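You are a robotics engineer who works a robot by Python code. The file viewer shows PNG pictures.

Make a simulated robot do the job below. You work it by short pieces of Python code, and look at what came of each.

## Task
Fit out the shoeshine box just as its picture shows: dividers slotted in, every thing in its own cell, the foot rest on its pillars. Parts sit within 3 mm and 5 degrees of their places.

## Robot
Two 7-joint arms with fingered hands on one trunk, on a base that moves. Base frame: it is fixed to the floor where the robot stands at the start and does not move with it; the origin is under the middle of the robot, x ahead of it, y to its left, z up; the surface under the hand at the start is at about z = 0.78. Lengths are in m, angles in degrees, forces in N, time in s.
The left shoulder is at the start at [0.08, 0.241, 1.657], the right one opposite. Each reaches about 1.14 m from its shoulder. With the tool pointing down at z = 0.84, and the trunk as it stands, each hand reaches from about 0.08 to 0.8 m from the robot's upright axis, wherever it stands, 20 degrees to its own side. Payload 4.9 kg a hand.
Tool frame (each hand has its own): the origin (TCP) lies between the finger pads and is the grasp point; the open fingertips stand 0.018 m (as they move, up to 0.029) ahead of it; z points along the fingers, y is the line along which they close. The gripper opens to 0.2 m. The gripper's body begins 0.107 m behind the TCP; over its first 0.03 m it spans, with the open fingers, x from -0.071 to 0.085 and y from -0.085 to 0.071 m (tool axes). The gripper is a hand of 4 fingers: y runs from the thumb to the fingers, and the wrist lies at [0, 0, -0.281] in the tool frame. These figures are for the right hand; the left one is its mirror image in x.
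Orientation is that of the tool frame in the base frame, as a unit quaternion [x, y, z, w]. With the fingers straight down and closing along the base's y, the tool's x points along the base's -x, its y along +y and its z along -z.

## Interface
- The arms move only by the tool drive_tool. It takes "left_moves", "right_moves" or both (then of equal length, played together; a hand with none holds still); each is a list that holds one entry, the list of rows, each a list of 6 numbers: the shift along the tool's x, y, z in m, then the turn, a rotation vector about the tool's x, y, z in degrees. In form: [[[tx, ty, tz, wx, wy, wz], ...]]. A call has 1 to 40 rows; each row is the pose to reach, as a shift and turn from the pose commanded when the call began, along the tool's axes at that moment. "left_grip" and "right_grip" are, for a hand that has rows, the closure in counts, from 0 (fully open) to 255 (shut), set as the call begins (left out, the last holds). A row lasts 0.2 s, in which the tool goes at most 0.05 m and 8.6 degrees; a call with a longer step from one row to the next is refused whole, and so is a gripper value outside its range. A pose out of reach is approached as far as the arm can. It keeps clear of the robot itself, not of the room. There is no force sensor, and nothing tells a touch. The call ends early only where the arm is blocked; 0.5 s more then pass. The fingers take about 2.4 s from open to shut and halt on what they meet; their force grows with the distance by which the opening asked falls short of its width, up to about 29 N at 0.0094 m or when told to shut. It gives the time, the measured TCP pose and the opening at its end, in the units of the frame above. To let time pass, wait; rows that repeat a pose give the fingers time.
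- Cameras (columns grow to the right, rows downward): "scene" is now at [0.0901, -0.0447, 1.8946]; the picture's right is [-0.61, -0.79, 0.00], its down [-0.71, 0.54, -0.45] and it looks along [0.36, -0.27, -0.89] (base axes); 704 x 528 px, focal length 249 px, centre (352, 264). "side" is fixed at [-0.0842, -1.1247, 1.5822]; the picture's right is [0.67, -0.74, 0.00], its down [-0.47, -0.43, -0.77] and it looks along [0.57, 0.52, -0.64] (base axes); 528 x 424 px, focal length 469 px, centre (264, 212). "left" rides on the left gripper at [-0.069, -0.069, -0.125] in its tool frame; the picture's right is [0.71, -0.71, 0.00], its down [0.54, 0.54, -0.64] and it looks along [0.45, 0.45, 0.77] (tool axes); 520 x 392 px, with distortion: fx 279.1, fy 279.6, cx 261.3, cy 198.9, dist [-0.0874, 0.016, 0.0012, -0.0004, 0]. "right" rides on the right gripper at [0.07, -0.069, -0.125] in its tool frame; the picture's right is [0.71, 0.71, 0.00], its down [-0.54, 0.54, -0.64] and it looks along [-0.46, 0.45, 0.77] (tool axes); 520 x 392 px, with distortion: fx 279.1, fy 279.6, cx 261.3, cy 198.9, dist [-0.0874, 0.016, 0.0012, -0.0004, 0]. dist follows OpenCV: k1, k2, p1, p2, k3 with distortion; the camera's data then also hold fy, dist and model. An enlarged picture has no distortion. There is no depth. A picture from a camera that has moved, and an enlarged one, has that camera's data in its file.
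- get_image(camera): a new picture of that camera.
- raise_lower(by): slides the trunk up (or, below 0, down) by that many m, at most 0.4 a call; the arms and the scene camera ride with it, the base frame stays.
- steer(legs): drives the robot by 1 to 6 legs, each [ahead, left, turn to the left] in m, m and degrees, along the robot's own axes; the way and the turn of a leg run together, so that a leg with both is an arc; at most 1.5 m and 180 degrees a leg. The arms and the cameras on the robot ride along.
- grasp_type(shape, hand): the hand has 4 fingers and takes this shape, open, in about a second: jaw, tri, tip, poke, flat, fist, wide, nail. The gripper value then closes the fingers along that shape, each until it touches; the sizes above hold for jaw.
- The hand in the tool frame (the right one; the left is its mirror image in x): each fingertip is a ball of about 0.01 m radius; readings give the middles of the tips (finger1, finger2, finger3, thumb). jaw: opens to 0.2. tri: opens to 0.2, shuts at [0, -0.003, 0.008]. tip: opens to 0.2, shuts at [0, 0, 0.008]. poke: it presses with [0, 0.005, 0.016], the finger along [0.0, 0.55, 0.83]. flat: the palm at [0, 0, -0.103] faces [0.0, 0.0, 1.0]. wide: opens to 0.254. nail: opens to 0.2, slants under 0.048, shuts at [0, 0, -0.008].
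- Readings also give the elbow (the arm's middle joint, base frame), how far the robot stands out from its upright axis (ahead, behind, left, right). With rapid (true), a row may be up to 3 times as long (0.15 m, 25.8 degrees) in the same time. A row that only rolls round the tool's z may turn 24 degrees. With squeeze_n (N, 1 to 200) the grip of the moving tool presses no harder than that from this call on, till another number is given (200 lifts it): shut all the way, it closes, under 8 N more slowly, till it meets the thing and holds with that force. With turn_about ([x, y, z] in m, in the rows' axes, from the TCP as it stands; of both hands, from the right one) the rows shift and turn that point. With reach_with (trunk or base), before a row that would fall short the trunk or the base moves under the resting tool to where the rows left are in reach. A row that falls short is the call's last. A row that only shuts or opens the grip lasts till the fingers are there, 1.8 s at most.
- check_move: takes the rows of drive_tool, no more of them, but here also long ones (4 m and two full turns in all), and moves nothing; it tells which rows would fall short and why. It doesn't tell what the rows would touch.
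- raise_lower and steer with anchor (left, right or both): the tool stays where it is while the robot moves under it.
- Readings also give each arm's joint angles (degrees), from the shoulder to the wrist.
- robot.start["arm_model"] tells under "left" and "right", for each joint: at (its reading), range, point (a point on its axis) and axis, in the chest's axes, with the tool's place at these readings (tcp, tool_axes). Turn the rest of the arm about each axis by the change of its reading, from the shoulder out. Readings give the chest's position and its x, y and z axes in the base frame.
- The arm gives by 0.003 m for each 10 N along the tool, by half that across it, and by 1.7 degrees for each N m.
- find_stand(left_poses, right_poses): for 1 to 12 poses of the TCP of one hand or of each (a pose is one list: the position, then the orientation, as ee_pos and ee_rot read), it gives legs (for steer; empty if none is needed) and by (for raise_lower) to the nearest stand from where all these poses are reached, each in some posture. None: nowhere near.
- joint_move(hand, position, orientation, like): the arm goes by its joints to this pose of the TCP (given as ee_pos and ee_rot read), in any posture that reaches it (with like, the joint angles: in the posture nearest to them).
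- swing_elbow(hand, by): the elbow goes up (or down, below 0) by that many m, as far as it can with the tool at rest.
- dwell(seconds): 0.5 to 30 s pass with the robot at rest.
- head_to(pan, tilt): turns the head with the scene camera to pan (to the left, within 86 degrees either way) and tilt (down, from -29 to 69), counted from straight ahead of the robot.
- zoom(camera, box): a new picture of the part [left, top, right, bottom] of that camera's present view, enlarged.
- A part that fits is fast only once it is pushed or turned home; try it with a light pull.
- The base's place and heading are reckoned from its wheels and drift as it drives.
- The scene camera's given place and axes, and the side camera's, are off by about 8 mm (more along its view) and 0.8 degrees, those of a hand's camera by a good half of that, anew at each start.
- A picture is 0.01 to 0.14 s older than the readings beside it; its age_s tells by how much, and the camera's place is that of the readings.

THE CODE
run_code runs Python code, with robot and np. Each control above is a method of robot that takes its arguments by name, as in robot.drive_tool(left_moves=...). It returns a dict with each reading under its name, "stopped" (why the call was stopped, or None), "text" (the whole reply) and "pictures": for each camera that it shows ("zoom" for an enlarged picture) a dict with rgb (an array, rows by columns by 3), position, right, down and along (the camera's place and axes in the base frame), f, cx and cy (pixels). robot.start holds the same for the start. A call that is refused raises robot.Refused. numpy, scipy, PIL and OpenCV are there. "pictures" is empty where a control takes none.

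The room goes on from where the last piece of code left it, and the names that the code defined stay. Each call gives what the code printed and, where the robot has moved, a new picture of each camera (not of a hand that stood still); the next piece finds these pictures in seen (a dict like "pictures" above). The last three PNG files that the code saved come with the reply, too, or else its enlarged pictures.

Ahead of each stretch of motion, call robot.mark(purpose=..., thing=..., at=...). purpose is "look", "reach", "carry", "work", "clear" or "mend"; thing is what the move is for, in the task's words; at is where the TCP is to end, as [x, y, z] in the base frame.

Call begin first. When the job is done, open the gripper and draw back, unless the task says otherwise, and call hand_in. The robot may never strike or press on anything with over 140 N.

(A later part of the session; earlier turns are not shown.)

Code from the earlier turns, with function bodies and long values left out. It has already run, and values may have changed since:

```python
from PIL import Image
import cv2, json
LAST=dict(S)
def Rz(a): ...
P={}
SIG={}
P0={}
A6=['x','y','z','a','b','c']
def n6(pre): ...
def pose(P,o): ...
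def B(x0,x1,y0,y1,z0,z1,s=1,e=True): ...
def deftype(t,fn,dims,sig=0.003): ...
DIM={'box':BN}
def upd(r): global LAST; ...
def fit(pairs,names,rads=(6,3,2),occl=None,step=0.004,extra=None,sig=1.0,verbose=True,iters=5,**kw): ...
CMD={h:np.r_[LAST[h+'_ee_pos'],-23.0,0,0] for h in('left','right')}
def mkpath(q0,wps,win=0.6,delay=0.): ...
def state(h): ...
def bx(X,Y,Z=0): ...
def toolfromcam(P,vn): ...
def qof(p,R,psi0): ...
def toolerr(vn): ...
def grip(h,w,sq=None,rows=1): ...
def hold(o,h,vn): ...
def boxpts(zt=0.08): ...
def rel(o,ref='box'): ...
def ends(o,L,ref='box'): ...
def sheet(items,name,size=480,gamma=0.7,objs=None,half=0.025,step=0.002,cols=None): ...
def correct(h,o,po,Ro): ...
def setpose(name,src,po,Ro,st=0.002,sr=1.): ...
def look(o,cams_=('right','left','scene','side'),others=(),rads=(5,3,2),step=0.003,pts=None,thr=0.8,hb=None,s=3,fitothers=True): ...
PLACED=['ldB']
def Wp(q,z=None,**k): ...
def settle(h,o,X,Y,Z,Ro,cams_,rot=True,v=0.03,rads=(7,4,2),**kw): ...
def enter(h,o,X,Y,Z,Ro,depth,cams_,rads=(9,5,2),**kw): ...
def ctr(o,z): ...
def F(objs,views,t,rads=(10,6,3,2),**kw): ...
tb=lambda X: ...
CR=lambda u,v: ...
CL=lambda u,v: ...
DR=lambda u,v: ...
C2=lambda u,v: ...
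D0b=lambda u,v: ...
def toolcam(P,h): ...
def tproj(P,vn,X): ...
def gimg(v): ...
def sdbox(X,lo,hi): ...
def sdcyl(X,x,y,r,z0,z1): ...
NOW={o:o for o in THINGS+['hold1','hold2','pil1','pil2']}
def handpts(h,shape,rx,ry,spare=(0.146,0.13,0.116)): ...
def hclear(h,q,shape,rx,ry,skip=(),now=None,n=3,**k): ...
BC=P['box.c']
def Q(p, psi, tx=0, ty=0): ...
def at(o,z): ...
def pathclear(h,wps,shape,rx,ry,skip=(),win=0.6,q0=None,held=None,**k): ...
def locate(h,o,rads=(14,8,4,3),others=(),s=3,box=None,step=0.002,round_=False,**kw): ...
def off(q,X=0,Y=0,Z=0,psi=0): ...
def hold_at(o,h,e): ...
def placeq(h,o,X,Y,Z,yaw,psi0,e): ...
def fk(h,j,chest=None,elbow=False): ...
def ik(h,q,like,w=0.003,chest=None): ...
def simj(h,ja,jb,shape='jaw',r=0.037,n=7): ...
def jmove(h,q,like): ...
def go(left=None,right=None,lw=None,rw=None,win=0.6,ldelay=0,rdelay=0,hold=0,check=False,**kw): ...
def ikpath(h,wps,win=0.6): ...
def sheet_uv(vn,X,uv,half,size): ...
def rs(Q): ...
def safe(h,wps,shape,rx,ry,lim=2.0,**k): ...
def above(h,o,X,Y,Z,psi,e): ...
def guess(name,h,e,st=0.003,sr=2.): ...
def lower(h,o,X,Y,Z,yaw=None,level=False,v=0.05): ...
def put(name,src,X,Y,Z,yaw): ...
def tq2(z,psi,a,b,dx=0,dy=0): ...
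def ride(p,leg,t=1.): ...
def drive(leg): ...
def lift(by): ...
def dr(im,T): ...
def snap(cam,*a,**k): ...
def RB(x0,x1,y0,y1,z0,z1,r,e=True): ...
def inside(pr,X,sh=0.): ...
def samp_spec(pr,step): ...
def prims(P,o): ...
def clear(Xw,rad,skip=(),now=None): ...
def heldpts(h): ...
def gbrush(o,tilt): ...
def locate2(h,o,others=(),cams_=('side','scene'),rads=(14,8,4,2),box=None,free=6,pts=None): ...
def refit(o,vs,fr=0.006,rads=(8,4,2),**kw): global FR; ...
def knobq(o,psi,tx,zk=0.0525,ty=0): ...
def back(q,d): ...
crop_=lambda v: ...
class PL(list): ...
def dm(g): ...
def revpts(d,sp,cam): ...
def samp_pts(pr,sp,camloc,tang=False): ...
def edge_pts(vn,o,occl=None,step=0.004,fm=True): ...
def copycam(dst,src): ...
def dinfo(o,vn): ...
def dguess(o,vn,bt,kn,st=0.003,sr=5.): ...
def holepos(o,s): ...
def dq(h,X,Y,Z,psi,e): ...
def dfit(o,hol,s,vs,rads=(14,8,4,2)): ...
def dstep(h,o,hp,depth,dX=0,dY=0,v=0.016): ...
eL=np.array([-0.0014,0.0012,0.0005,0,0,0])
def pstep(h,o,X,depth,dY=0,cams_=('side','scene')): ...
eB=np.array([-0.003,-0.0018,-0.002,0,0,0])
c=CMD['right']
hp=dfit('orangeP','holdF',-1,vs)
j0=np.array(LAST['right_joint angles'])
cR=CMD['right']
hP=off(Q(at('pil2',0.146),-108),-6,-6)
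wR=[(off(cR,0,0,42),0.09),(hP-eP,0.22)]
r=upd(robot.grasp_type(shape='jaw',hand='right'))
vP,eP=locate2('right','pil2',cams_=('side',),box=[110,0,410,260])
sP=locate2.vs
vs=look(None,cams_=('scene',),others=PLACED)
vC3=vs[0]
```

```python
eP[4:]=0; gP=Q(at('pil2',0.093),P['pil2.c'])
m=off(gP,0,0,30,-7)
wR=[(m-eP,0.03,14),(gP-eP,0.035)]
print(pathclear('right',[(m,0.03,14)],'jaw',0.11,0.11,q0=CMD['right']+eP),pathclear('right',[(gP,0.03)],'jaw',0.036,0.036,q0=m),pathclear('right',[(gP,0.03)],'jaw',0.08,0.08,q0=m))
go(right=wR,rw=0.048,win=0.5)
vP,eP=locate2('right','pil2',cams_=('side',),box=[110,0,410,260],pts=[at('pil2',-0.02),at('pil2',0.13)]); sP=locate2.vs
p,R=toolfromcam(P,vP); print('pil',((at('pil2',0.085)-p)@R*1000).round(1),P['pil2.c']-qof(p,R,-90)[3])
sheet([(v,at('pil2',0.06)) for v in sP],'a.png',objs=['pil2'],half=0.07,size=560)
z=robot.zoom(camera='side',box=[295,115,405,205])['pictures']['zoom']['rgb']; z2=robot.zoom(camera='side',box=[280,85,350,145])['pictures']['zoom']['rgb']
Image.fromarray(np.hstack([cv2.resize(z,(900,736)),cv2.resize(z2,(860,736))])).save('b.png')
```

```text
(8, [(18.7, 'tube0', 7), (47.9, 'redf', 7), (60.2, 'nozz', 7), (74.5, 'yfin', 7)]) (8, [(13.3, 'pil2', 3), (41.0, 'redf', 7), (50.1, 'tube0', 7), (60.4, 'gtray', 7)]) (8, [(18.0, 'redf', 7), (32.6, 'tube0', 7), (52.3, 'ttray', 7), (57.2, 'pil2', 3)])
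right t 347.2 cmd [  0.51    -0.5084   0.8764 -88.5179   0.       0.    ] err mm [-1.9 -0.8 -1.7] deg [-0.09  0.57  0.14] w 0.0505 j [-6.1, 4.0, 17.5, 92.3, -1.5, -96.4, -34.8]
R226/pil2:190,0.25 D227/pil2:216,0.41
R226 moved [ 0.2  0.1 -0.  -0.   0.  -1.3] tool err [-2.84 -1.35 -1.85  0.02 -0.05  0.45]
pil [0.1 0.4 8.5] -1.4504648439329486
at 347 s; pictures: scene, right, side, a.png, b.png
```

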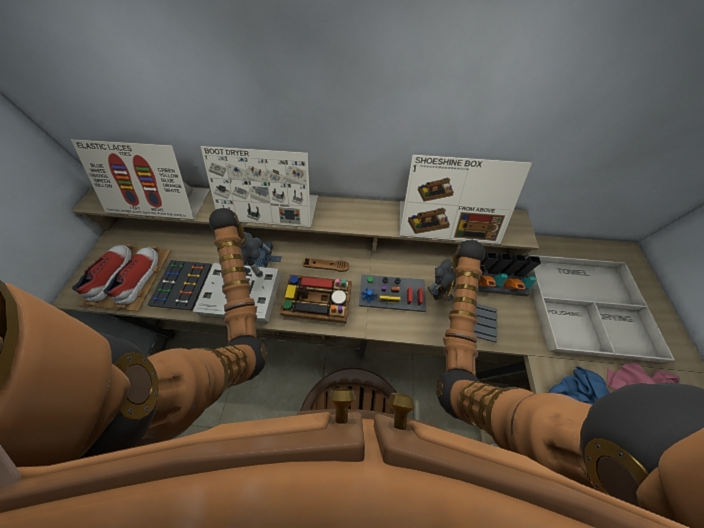

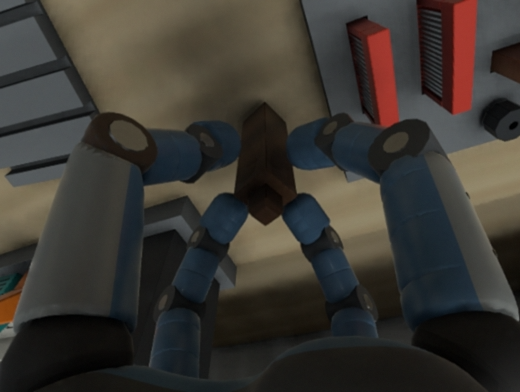

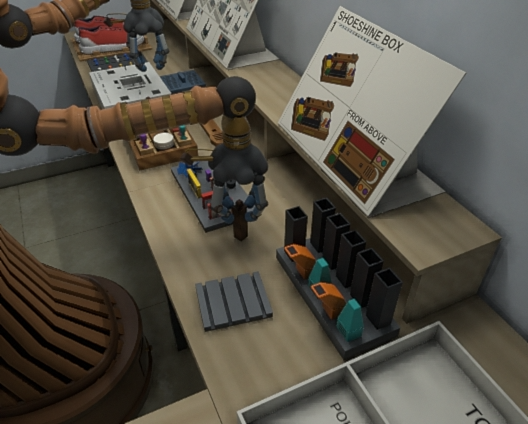

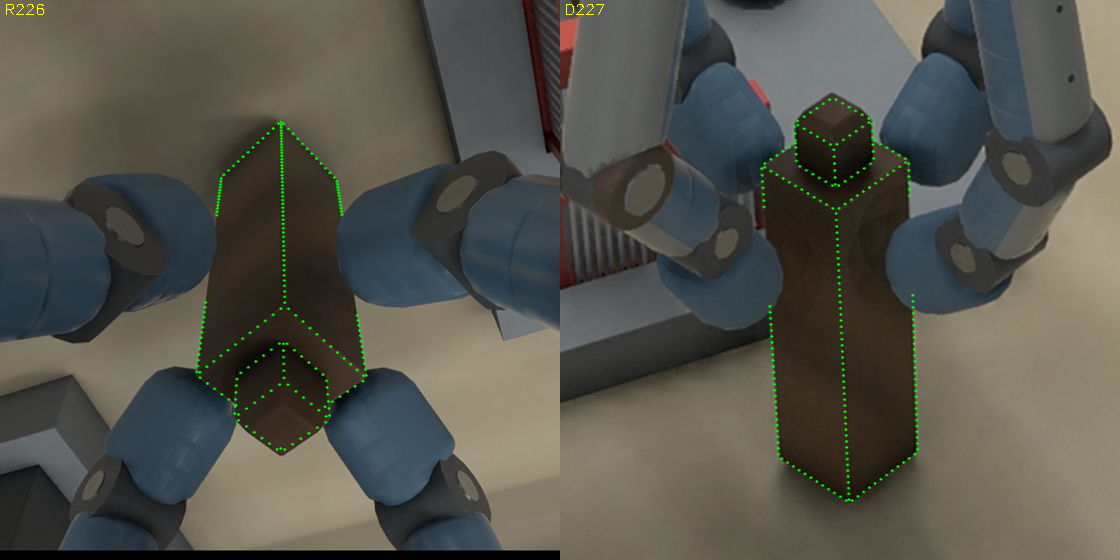

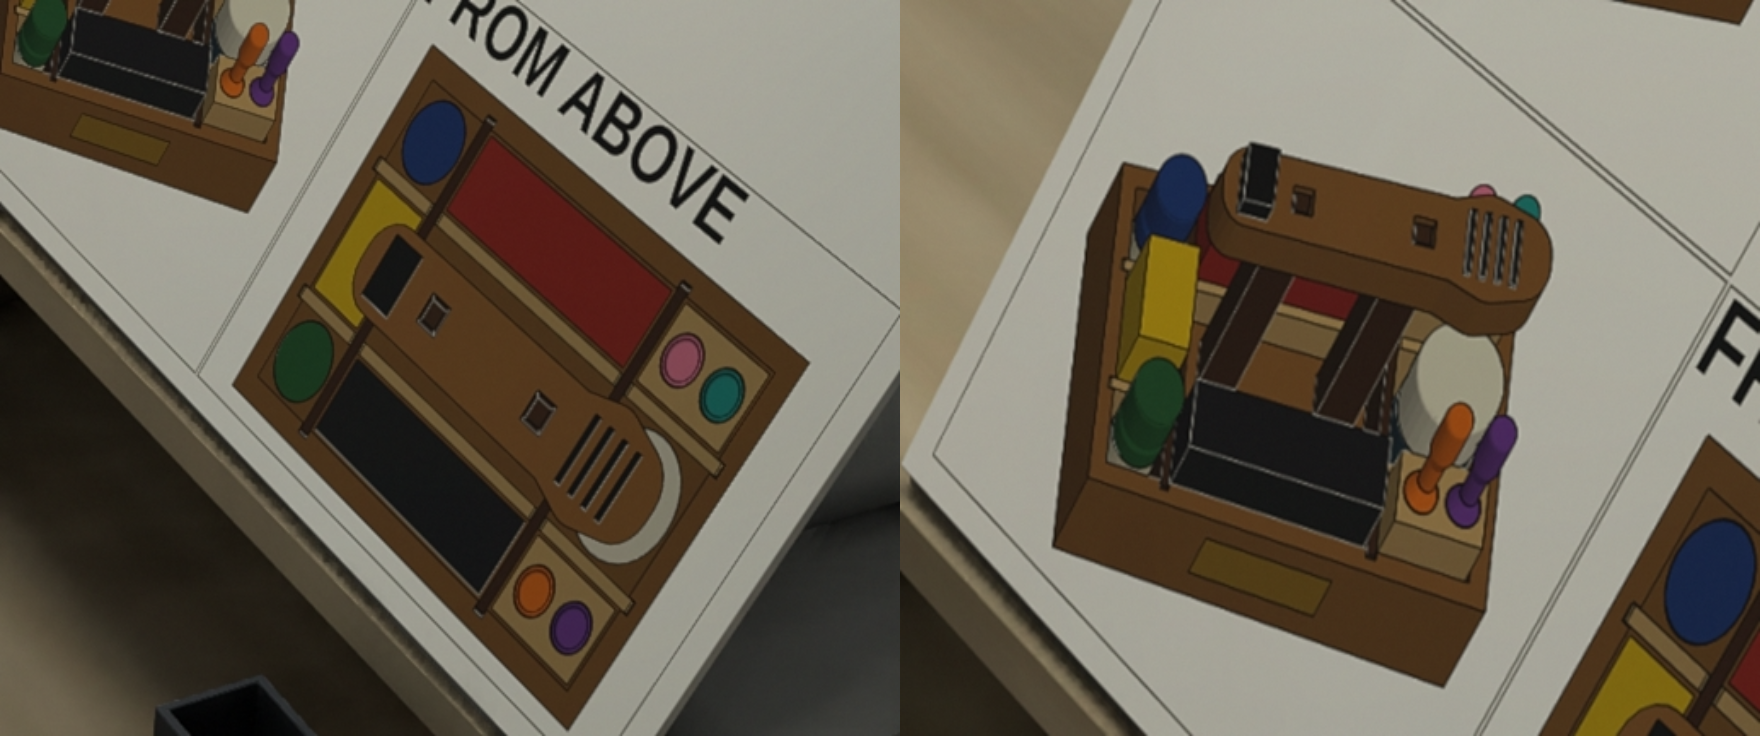

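```python
grip('right',0,sq=7)
vR2=snap('right',box=[110,0,410,260],s=3); copycam(vR2,vP); vD2=snap('side',[at('pil2',-0.02),at('pil2',0.13)],6,m=5); copycam(vD2,sP[1])
setpose('pil2h','pil2',*pose(P,'pil2'),0.002,3.); fit([(vR2,'pil2h'),(vD2,'pil2h')],n6('pil2h'),rads=(10,6,3,2),step=0.002); print(rel('pil2h'),rel('pil2'))
sheet([(vR2,at('pil2',0.06)),(vD2,at('pil2',0.06))],'b.png',objs=['pil2h'],half=0.07,size=500)
hold('pil2h','right',vR2); NOW.pop('pil2')
cR=CMD['right']; eB=np.array([-0.003,-0.0018,-0.0022,0,0,0])
tR=placeq('right','pil2h',0.0319,0,0.0415,BC,-113.9,eB); print(tR)
wR=[(off(cR,-4,-2,62),0.11),(Q(bx(0.440,0.055,0.174),-93),0.16),(Q(bx(0.200,0.0,0.174),-110),0.22),(off(tR,22,0,36),0.18),(off(tR,0,0,16),0.1),(tR,0.06)]
safe('right',wR,'jaw',0.021,0.021,held=heldpts('right'),q0=cR+eP,skip=['table']); ikpath('right',wR)
robot.mark(purpose='carry',thing='second pillar',at=[round(float(x),3) for x in tR[:3]])
go(right=wR,squeeze_n=14)
guess('pil2h','right',eB,0.003,2.)
vs=look('pil2h',cams_=('right','side','scene'),others=PLACED,hb=[110,0,410,260],s=4,rads=(10,6,3,2),step=0.002,fitothers=False); print(toolerr(vs[0]))
sheet([(v,bx(0.032,0,0.07)) for v in vs],'a.png',objs=['pil2h','box'],half=0.07,size=640,gamma=0.55)
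```

```text
grip t 348.8 0.0214 [[0.019, -0.0001, 0.0092], [-0.0003, 0.0199, 0.0082], [-0.0208, 0.0004, 0.0082], [0.0001, -0.0212, 0.0076]]
R228/pil2h:174,0.33 D229/pil2h:206,0.40
(array([524.4654,  76.1539,  -0.7692]), array([23.8798, -0.2409,  0.0489])) (array([523.8346,  76.3273,  -0.6801]), array([23.9399,  0.0008,  0.0063]))
[   0.64     -0.0265    0.9189 -112.4088   -0.0652    0.2957]
right rows 22 [(9.4, 'whiteP', 16), (9.7, 'box', 21), (16.7, 'ldB', 21), (18.0, 'redf', 5)]
ik right err 0.0 min [ -39.    1.   -6.   81.   -1. -108.  -35.] max [ -6.  18.  18. 107.   2. -98.  46.]
right t 354.0 cmd [   0.64     -0.0265    0.9189 -112.4088   -0.0652    0.2957] err mm [-3.  -0.3 -2.2] deg [-0.09  0.15  0.23] w 0.0226 j [-42.4, 17.0, -2.4, 81.3, 0.7, -98.4, 45.3]
R230/box:517,0.30 R230/pil2h:184,0.51 D231/box:1090,0.22 D231/pil2h:172,0.41 C232/box:717,0.16 C232/pil2h:10,0.30
pil2h (array([32.277 , -0.7532, 42.2454]), array([ 0.0367, -0.4701, -0.6505])) sd [np.float64(0.05), np.float64(0.08), np.float64(0.13), np.float64(0.07), np.float64(0.04), np.float64(0.11)]
[-0.0028 -0.0013 -0.0021  0.045  -0.1363  0.0892]
at 354 s; pictures: scene, right, side, b.png, a.png
```

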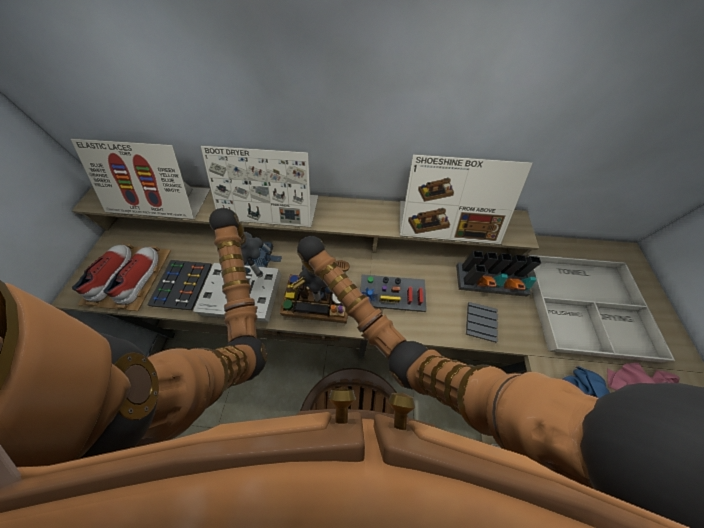

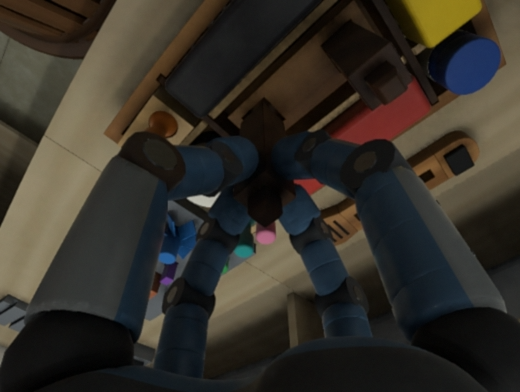

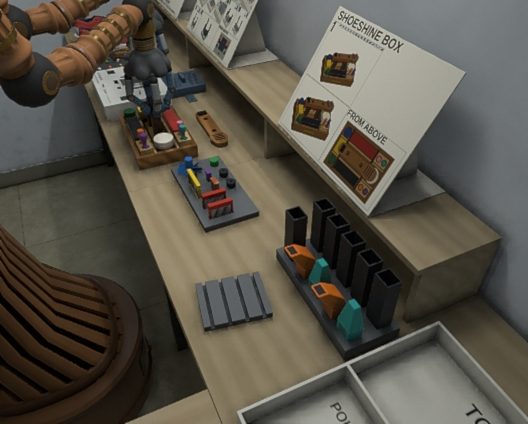

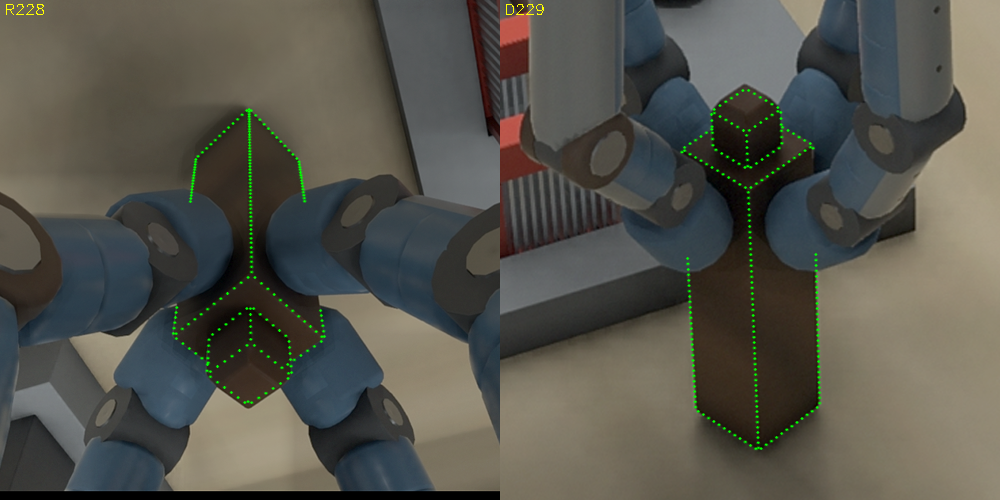

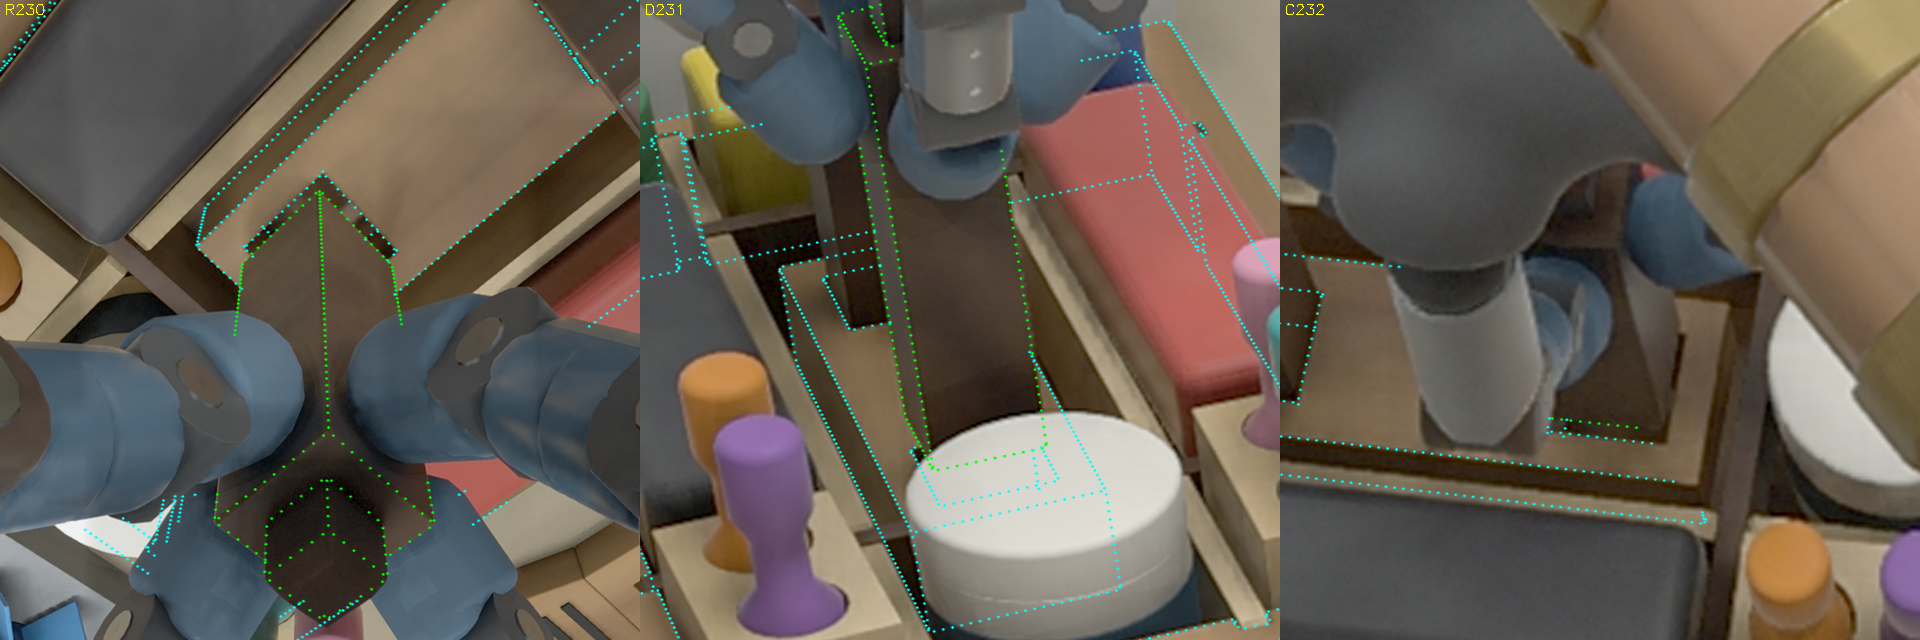

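```python
h='right'; o='pil2h'; p,R=pose(P,o); z0=tb(p)[2]/1000
t1=correct(h,o,bx(0.0316,0.0,z0-0.002),Rz(BC)); t2=t1.copy(); t2[2]-=z0-0.002-0.029; t3=t2.copy(); t3[2]-=0.011; t4=t3.copy(); t4[2]-=0.0065
robot.mark(purpose='carry',thing='second pillar',at=[round(float(x),3) for x in t4[:3]])
go(right=[(t1,0.008,6),(t2,0.016),(t3,0.025),(t4,0.012)],win=0.25)
setpose(o,o,bx(0.0319,0,0.014),Rz(BC),0.002,2.)
vs=look(o,cams_=('right','side','scene'),others=PLACED,hb=[110,0,410,260],s=4,rads=(12,6,3,2),step=0.002,fitothers=False); print(toolerr(vs[0]))
sheet([(v,bx(0.032,0,0.07)) for v in vs],'a.png',objs=[o,'box'],half=0.07,size=640,gamma=0.55)
```

```text
right t 356.4 cmd [   0.6398   -0.0268    0.8882 -112.4447    0.3478   -0.4026] err mm [-3.3  0.   0.5] deg [-0.06  0.18  0.43] w 0.023 j [-42.2, 16.4, -2.5, 78.1, 0.9, -93.9, 45.2]
R233/box:488,0.40 R233/pil2h:134,0.59 D234/box:1062,0.24 D234/pil2h:124,0.33 C235/box:676,0.15
pil2h (array([31.8692, -0.1851, 14.7677]), array([-0.0932,  0.0709, -0.0663])) sd [np.float64(0.09), np.float64(0.18), np.float64(0.18), np.float64(0.14), np.float64(0.07), np.float64(0.13)]
[-0.003  -0.0014  0.0001  0.1055 -0.0494  0.261 ]
at 356 s; pictures: scene, right, side, a.png
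```

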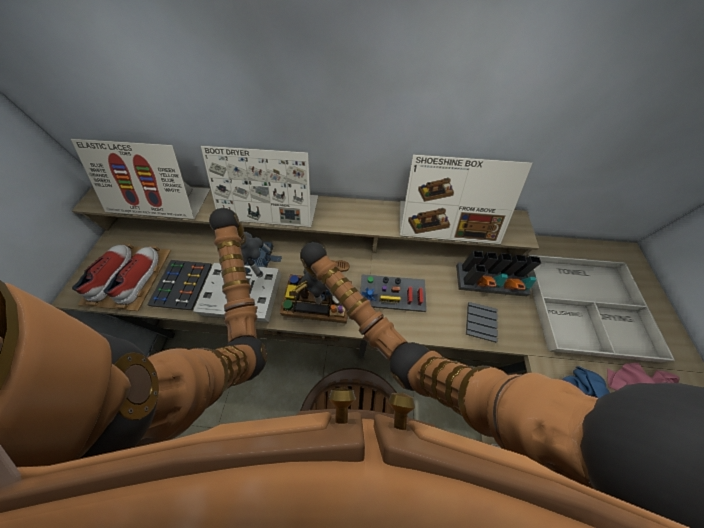

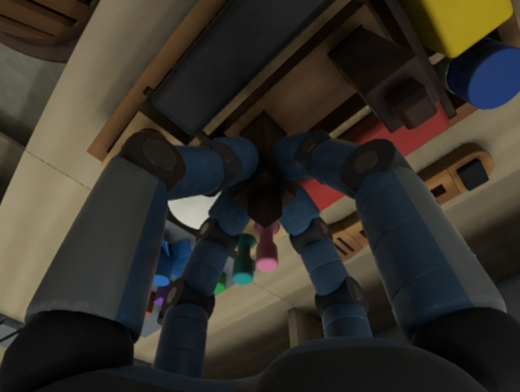

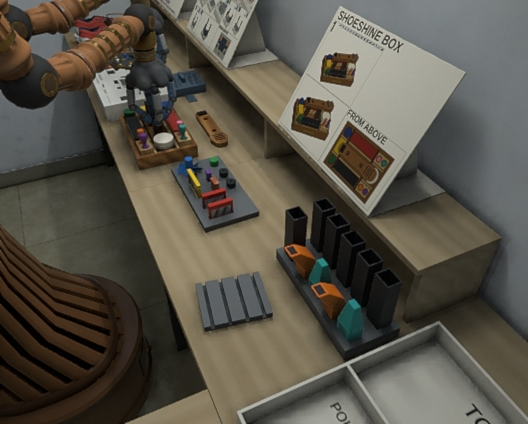

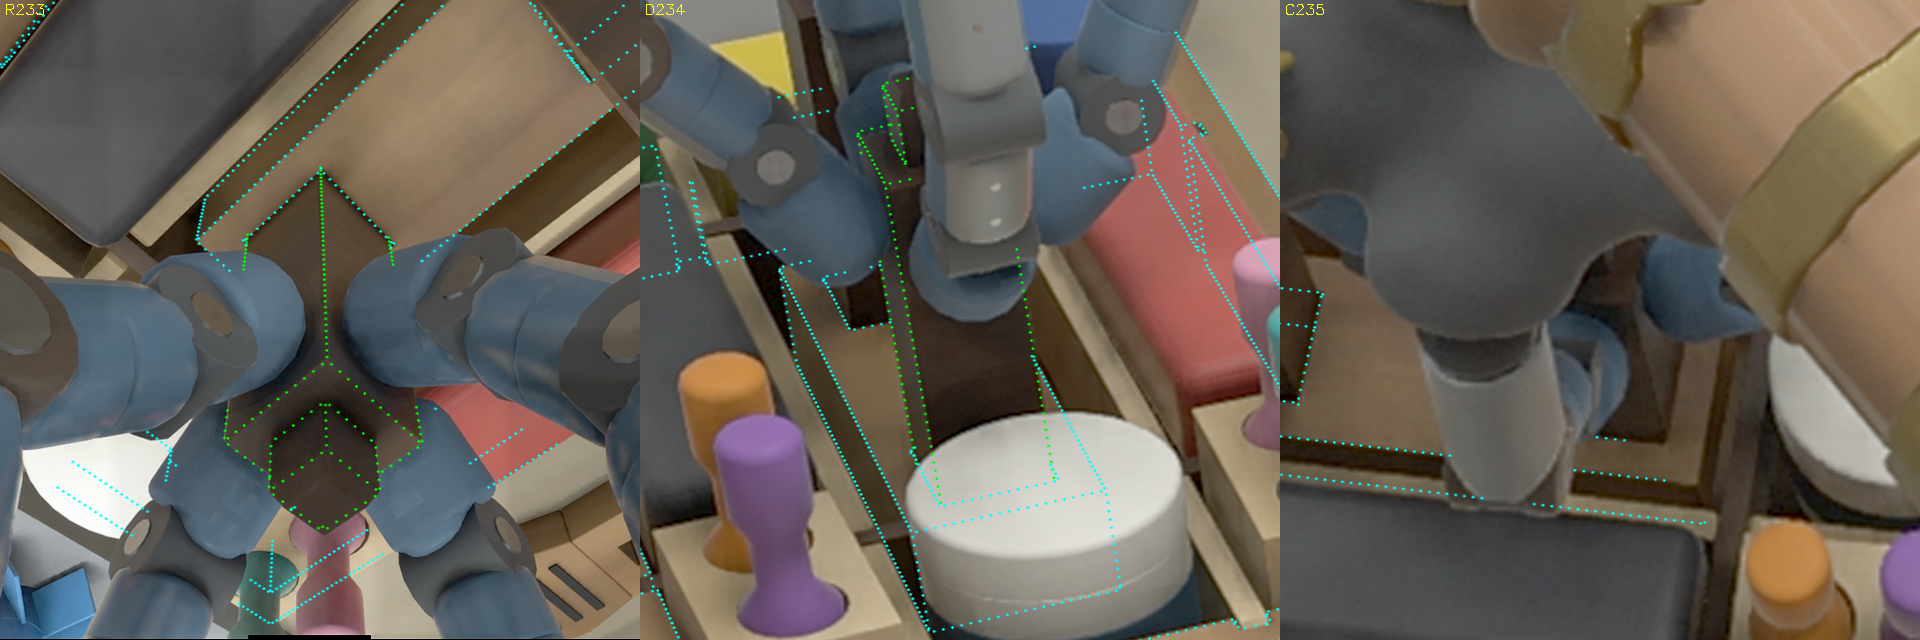

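```python
robot.mark(purpose='clear',thing='second pillar',at=[round(float(x),3) for x in CMD['right'][:3]])
grip('right',0.044); put('pilR','pil2',0.0319,0,0.0145,BC)
vs=look('pilR',cams_=('right','side'),others=PLACED[:-1],hb=[110,0,410,260],s=4,rads=(12,6,3,2),step=0.002,fitothers=False)
print({k:round(P[k]*1000,1) for k in DIM['rest']})
def rm(g):
    W,h,s,d=g('W')/2,g('h'),g('s')/2,g('d')
    return [B(-0.056,0.056,-W,W,0,h),B(-0.100,0.125,-0.012,0.012,0,h-0.0001,1,False),B(-0.088,0.06,-W+0.0001,W-0.0001,0,h-0.0001,1,False),B(0.066,0.11,-0.027,0.027,0,h,1,False),B(-0.088,-0.066,-0.016,0.016,h-0.001,h+0.007,1,False),B(-d-s,-d+s,-s,s,-0.001,h+0.001,-1),B(d-s,d+s,-s,s,-0.001,h+0.001,-1)]
deftype('rest',rm,dict(W=44,h=16,s=14.5,d=42),0.003)
vDr=snap('side',[bx(-0.12,0.14,0),bx(0.13,0.21,0.03),bx(-0.12,0.21,0.03),bx(0.13,0.14,0)],6,m=8); copycam(vDr,vs[1])
copycam('C138','C137'); copycam('L139','L136')
sheet([(v,at('rest',0.01)) for v in('C138',vDr)],'a.png',objs=['rest'],half=0.12,size=900)
sheet([(v,at('rest',0.01)+Rz(BC)@[-0.04,0,0]) for v in('L139',)],'b.png',objs=['rest'],half=0.06,size=700)
```

```text
grip t 357.6 0.0448 [[0.0322, -0.0002, 0.0077], [-0.0006, 0.0312, 0.008], [-0.0317, -0.0001, 0.0085], [-0.0005, -0.0306, 0.0081]]
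R236/box:414,0.37 R236/pilR:154,0.51 D237/box:1026,0.25 D237/pilR:136,0.38
pilR (array([31.9243, -0.1559, 14.3737]), array([-0.9447, -0.0121, -0.056 ])) sd [np.float64(0.1), np.float64(0.17), np.float64(0.15), np.float64(0.14), np.float64(0.08), np.float64(0.12)]
{'rest.W': 44.0, 'rest.h': 16.0, 'rest.d': 42.0, 'rest.hs': 14.5}
at 358 s; pictures: scene, right, side, a.png, b.png
```

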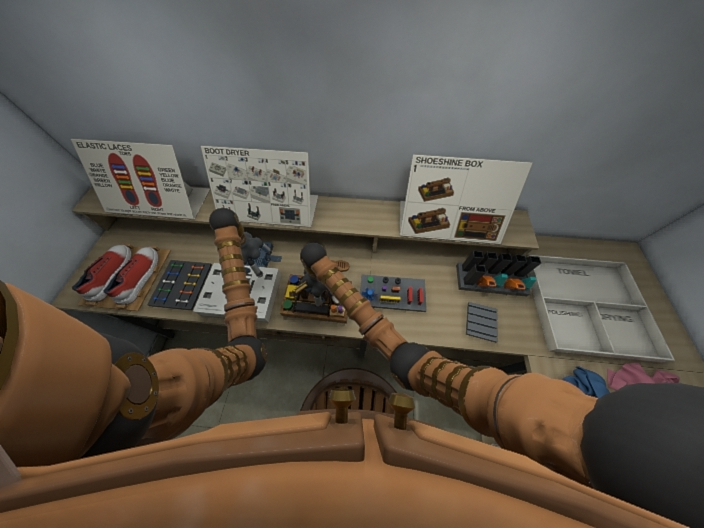

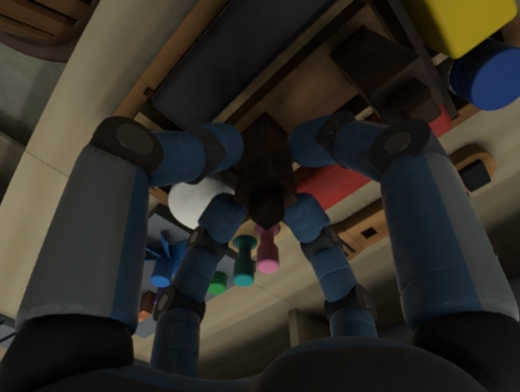

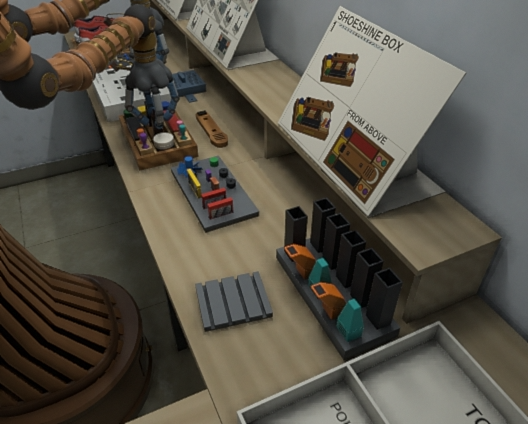

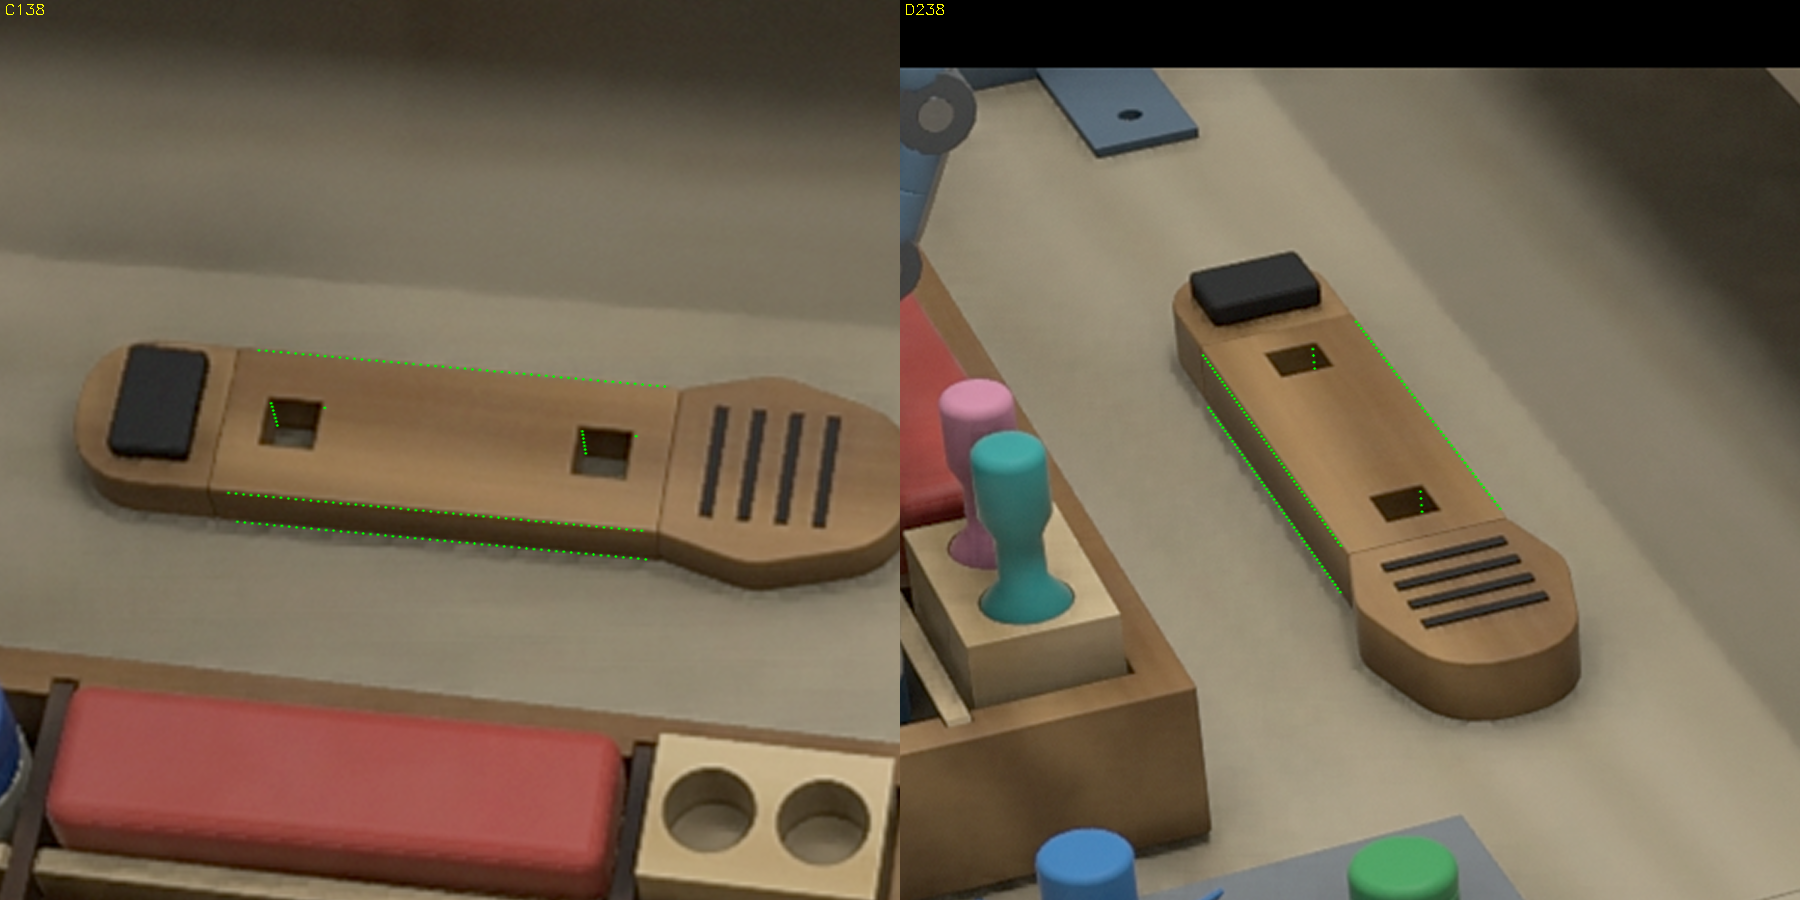

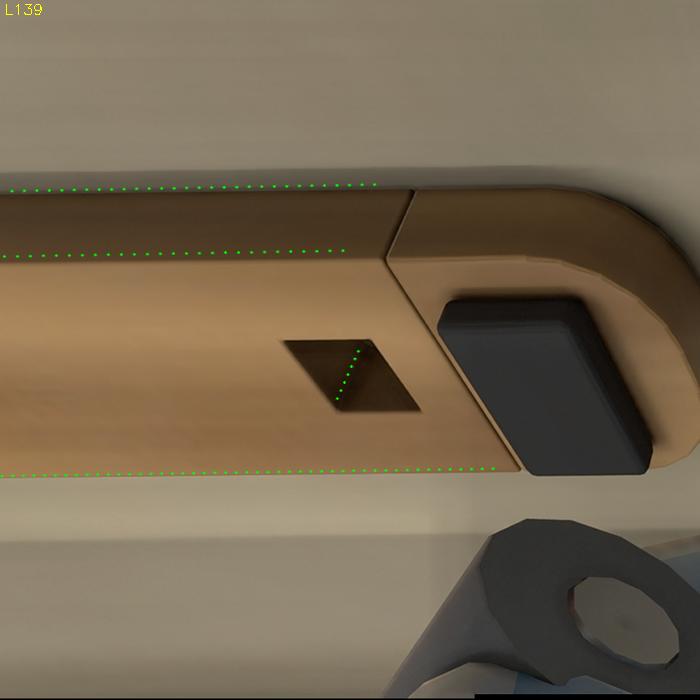

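```python
def rm(g):
    W,h,s,d=g('W')/2,g('h'),g('s')/2,g('d')
    return [B(-0.056,0.056,-W,W,0,h),B(-0.100,0.125,-0.012,0.012,0,h-0.0001,1,False),B(-0.088,0.06,-W+0.0001,W-0.0001,0,h-0.0001,1,False),B(0.066,0.11,-0.027,0.027,0,h,1,False),B(-0.088,-0.066,-0.016,0.016,h-0.001,h+0.007,1,False),B(-d-s,-d+s,-s,s,0,h,-1),B(d-s,d+s,-s,s,0,h,-1)]
deftype('rest',rm,dict(W=43.5,h=16.5,s=14.5,d=42),0.003)
for k,sg in zip(A6,(0.003,0.003,0.0007,0.05,0.05,2.)): P0['rest.'+k]=P['rest.'+k]; SIG['rest.'+k]=sg
occ=['box']+PLACED+['rest']; vv=['C138',vDr,'L139','C225']
old=[o for o in occ if o not in('pilL','pilR','pinkP','tealP','orangeP','purpleP','whiteP')]
sd=fit([(v,'rest') for v in vv]+[(vDr,'box'),('C138','box'),('C225','box')],DIM['rest']+n6('rest')+sum([n6('v_'+v) for v in vv],[]),rads=(12,7,4,2),occl=occ,step=0.002)
print({k:(round(P[k]*1000,2),round(sd[k]*1000,2)) for k in DIM['rest']},rel('rest'))
sheet([(v,at('rest',0.01)) for v in('C138',vDr)]+[('L139',at('rest',0.01)+Rz(BC)@[-0.04,0,0])],'a.png',objs=['rest'],half=0.07,size=640)
psi=P['rest.c']-45
for tx in(0,3):
  for z in(0.0195,):
    q=Q(at('rest',z),psi,tx); print(psi,tx,hclear('left',q,'jaw',0.042,0.042,skip=['rest'],n=4),hclear('left',q,'jaw',0.054,0.054,n=4),[hclear('left',off(q,0,0,dz),'jaw',0.054,0.054,n=2) for dz in(25,50,75)],ik('left',q,np.array(LAST['left_joint angles']),0.05))
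```

```text
C138/rest:263,0.12 D238/rest:232,0.07 L139/rest:157,0.11 C225/rest:262,0.09 D238/box:269,0.19 C138/box:745,0.16 C225/box:1313,0.20
{'rest.W': (np.float64(43.66), np.float64(0.07)), 'rest.h': (np.float64(16.85), np.float64(0.08)), 'rest.s': (np.float64(14.75), np.float64(0.06)), 'rest.d': (np.float64(41.87), np.float64(0.09))} (array([ -6.9603, 178.1352,  -2.2464]), array([ 0.6433, -0.0028,  0.0088]))
-158.24669195680912 0 [(np.float64(1.5), 'table'), (np.float64(17.9), 'shelf'), (np.float64(30.4), 'box'), (np.float64(38.9), 'redP')] [(np.float64(1.5), 'table'), (np.float64(6.4), 'rest'), (np.float64(17.9), 'shelf'), (np.float64(26.4), 'box')] [[(np.float64(16.5), 'rest'), (np.float64(18.1), 'shelf')], [(np.float64(18.8), 'shelf'), (np.float64(38.7), 'rest')], [(np.float64(10.8), 'shelf'), (np.float64(55.2), 'box')]] (array([  1.134 ,  22.1421,  -9.3298,  57.5162,   3.3602, -79.4451, -39.7196]), np.float64(0.06174669636880984))
-158.24669195680912 3 [(np.float64(-0.1), 'table'), (np.float64(25.0), 'shelf'), (np.float64(27.6), 'box'), (np.float64(36.1), 'redP')] [(np.float64(-0.5), 'table'), (np.float64(5.9), 'rest'), (np.float64(23.8), 'box'), (np.float64(25.0), 'shelf')] [[(np.float64(14.7), 'rest'), (np.float64(24.5), 'table')], [(np.float64(21.4), 'shelf'), (np.float64(36.7), 'rest')], [(np.float64(12.4), 'shelf'), (np.float64(54.2), 'box')]] (array([  2.0838,  19.7748, -10.3005,  61.0407,   3.0558, -77.5831, -39.4957]), np.float64(0.05492792690376369))
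at 358 s; pictures: a.png
```

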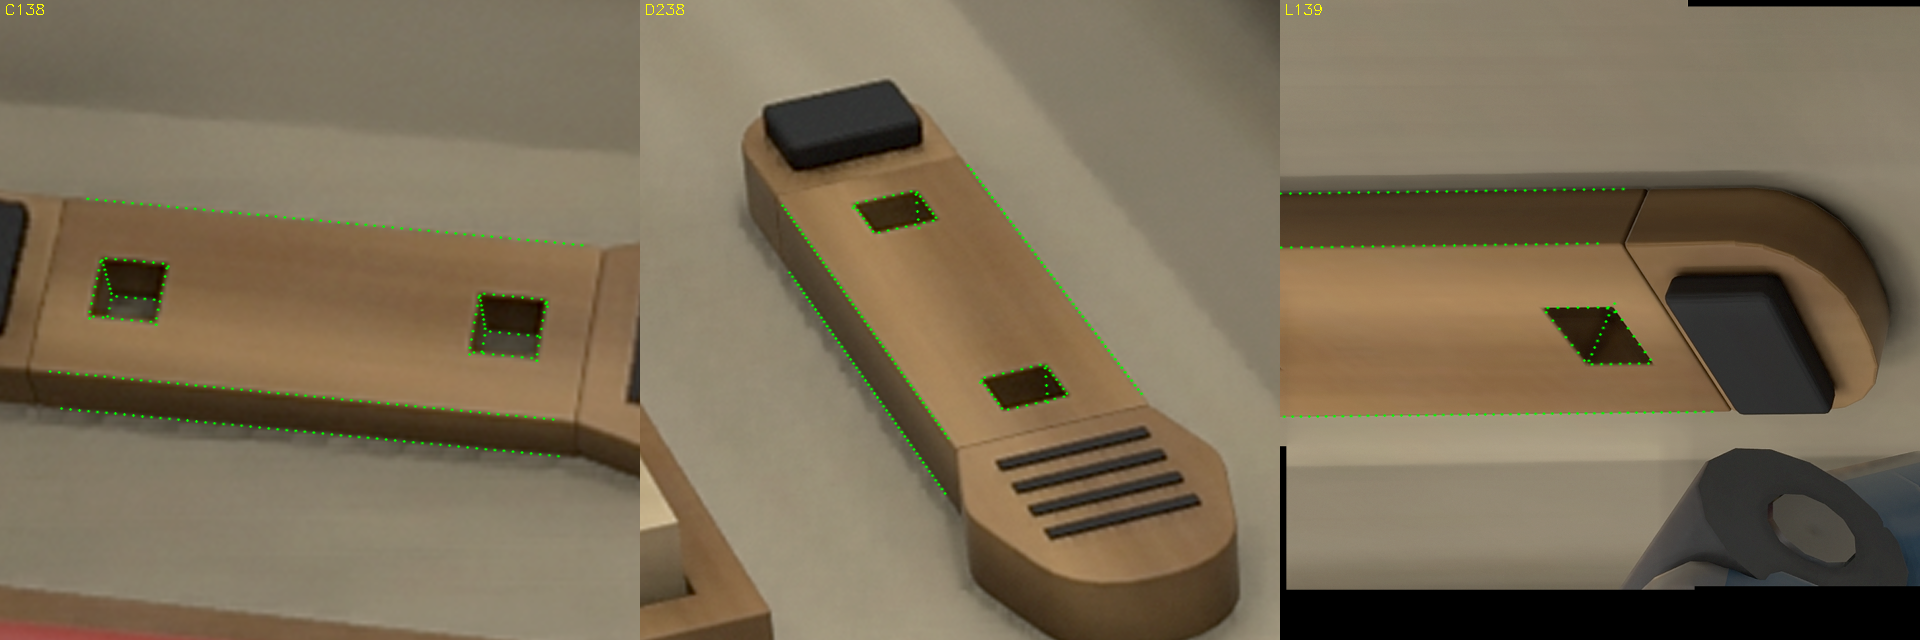

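```python
def restq(z,dX=0.006):
    p,R=pose(P,'rest'); return Q(p+R@[dX,0,z],P['rest.c']-45)
cR=CMD['right']; cL=CMD['left']
gF=restq(0.0200); hF=off(gF,0,-8,36)
wR=[(off(cR,0,0,50),0.10),(Q(bx(0.260,-0.150,0.155),-105),0.2)]
wL=[(Q(bx(-0.150,0.125,0.135),-160),0.16),(off(hF,-20,-12,26),0.16),(hF-eL,0.08)]
safe('right',wR,'jaw',0.032,0.032,q0=cR+eB); safe('left',wL,'jaw',0.054,0.054); ikpath('right',wR); ikpath('left',wL)
pl=mkpath(cL,wL,0.6,0.9); pr_=mkpath(cR,wR,0.6); print(min(np.linalg.norm(pl[min(i,len(pl)-1),:2]-pr_[min(i,len(pr_)-1),:2]) for i in range(40)))
robot.mark(purpose='reach',thing='foot rest',at=[round(float(x),3) for x in gF[:3]])
go(right=wR,left=wL,ldelay=0.9,lw=0.088)
vF,eF=locate2('left','rest',cams_=('side',),box=[60,0,460,280],pts=[bx(-0.12,0.14,0),bx(0.13,0.21,0.03),bx(-0.12,0.21,0.03),bx(0.13,0.14,0)]); sF=locate2.vs
sheet([(v,at('rest',0.01)) for v in sF],'a.png',objs=['rest'],half=0.09,size=700)
```

```text
right rows 13 [(8.3, 'pilR', 1), (12.6, 'pilL', 0), (25.7, 'whiteP', 0), (29.8, 'blackP', 0)]
left rows 14 [(22.3, 'rest', 13), (26.2, 'shelf', 13), (29.1, 'box', 10), (30.1, 'blueP', 7)]
ik right err 0.0 min [ -42.  -16.   -2.   79.    0. -105.   29.] max [-38.  17.   3. 120.   1. -95.  45.]
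ik left err 0.0 min [   3.   11.  -13.   66.    1. -103.  -71.] max [ 25.  20.  -6.  92.   4. -85. -38.]
0.2848266801430651
left t 362.5 cmd [   0.8072   -0.069     0.8353 -158.2467    0.        0.    ] err mm [-1.9  1.5  0.8] deg [-0.23 -0.04  0.15] w 0.0867 j [6.2, 19.0, -15.9, 67.7, 5.1, -85.8, -37.9]
right t 362.5 cmd [   0.4074   -0.1767    0.9371 -105.        0.        0.    ] err mm [-3.5 -0.5 -2.7] deg [-0.07  0.09  0.05] w 0.0449 j [-36.4, -17.4, 0.7, 121.2, 0.1, -103.9, 29.1]
L239/rest:212,0.17 D240/rest:180,0.08
L239 moved [-0.1 -0.1  0.1 -0.  -0.  -0. ] tool err [-1.83 -0.16  0.42 -0.   -0.13 -0.21]
at 363 s; pictures: scene, right, left, side, a.png
```

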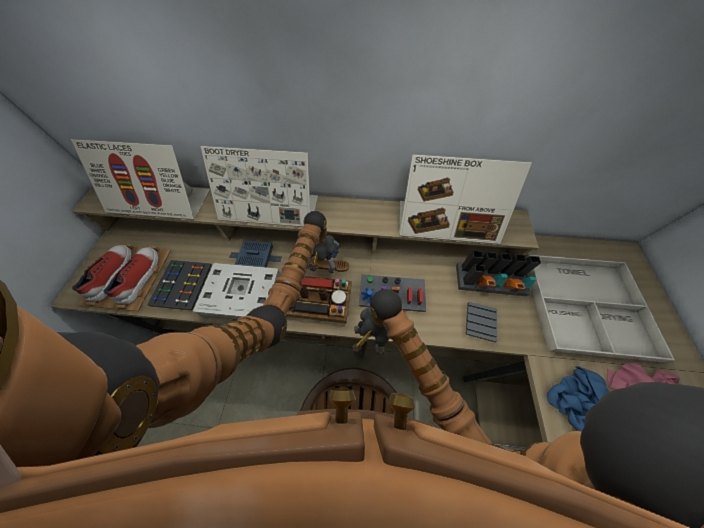

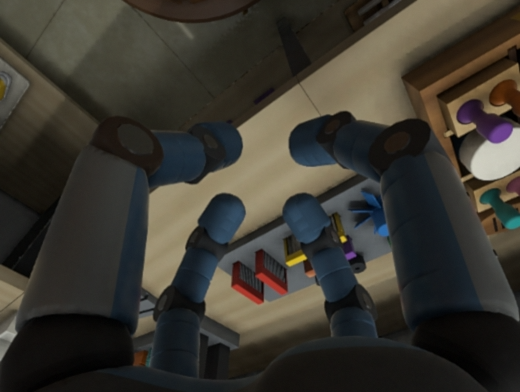

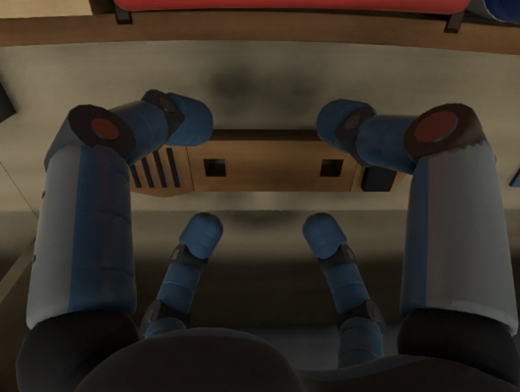

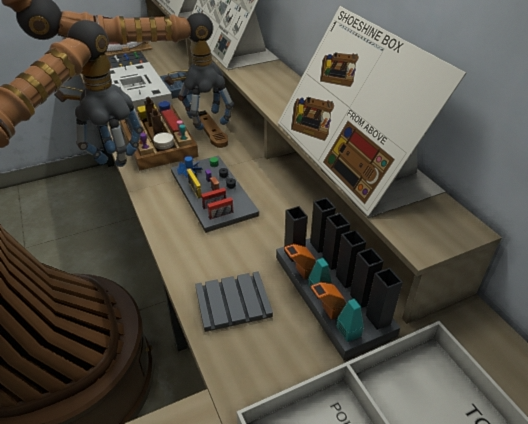

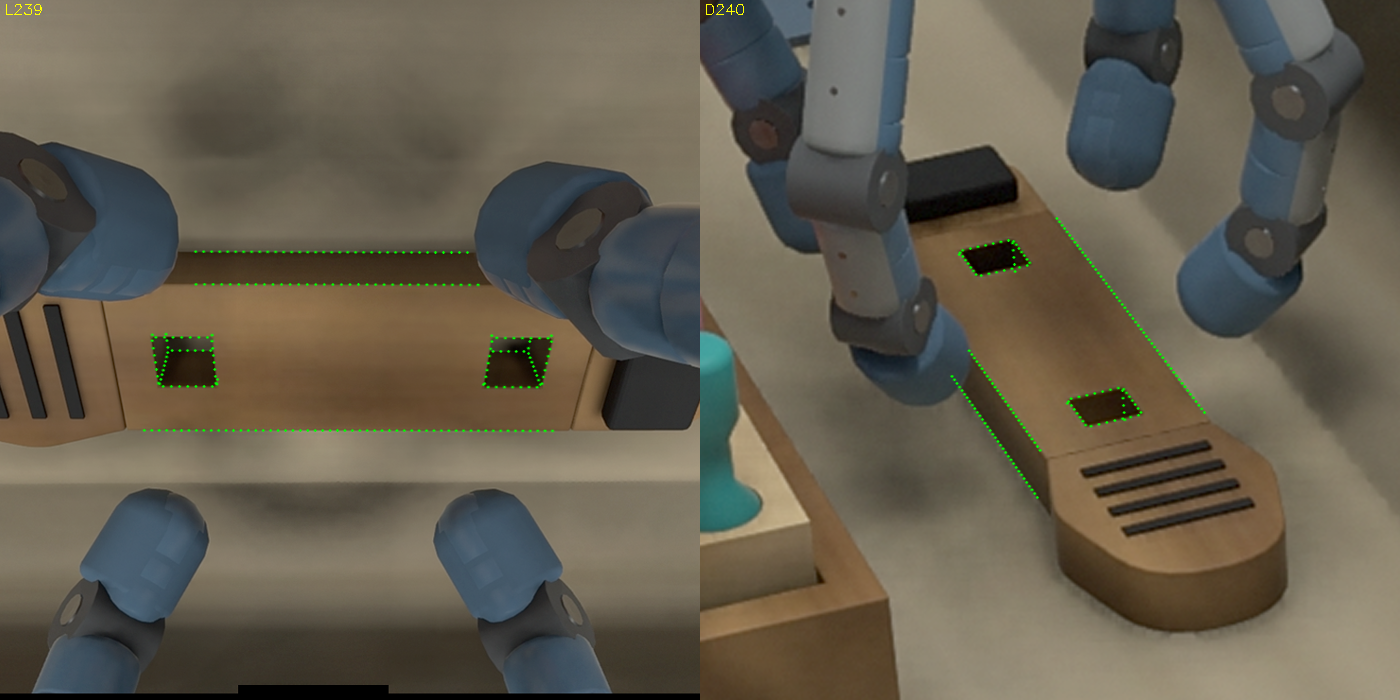

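```python
gF=restq(0.0198); eF[4:]=0
wL=[(off(gF-eF,0,0,16),0.05),(gF-eF,0.035)]
print(pathclear('left',[(w+eF,v) for w,v in wL],'jaw',0.054,0.054,q0=CMD['left']+eF))
go(left=wL,win=0.4)
vF,eF=locate2('left','rest',cams_=('side',),box=[60,0,460,280],pts=[bx(-0.12,0.14,0),bx(0.13,0.21,0.03),bx(-0.12,0.21,0.03),bx(0.13,0.14,0)]); sF=locate2.vs
p,R=toolfromcam(P,vF); po,Ro=pose(P,'rest'); print('tcp in rest',((p-po)@Ro*1000).round(1),[((p+R@np.array(t)-po)@Ro*1000).round(1) for t in LAST['left_fingertips']])
sheet([(v,at('rest',0.01)) for v in sF],'a.png',objs=['rest'],half=0.09,size=700)
```

```text
(8, [(0.6, 'table', 7), (6.3, 'rest', 4), (18.0, 'shelf', 7), (26.2, 'box', 7)])
left t 364.4 cmd [   0.8149   -0.071     0.7993 -158.2484    0.        0.    ] err mm [-0.7  2.8 -0.4] deg [-0.23 -0.04  0.15] w 0.0868 j [5.2, 21.6, -15.8, 58.8, 5.9, -79.4, -38.0]
L241/rest:219,0.25 D242/rest:154,0.14
L241 moved [-0.  -0.1  0.   0.  -0.  -0. ] tool err [-1.41 -0.34  0.44 -0.05 -0.21 -0.13]
tcp in rest [ 5.9  0.4 19.8] [array([ 42.2, -36.9,  12.5]), array([44.5, 38.4, 11.4]), array([-31.9,  39.2,  12.5]), array([-32.6, -37.8,  11.4])]
at 364 s; pictures: scene, left, side, a.png
```

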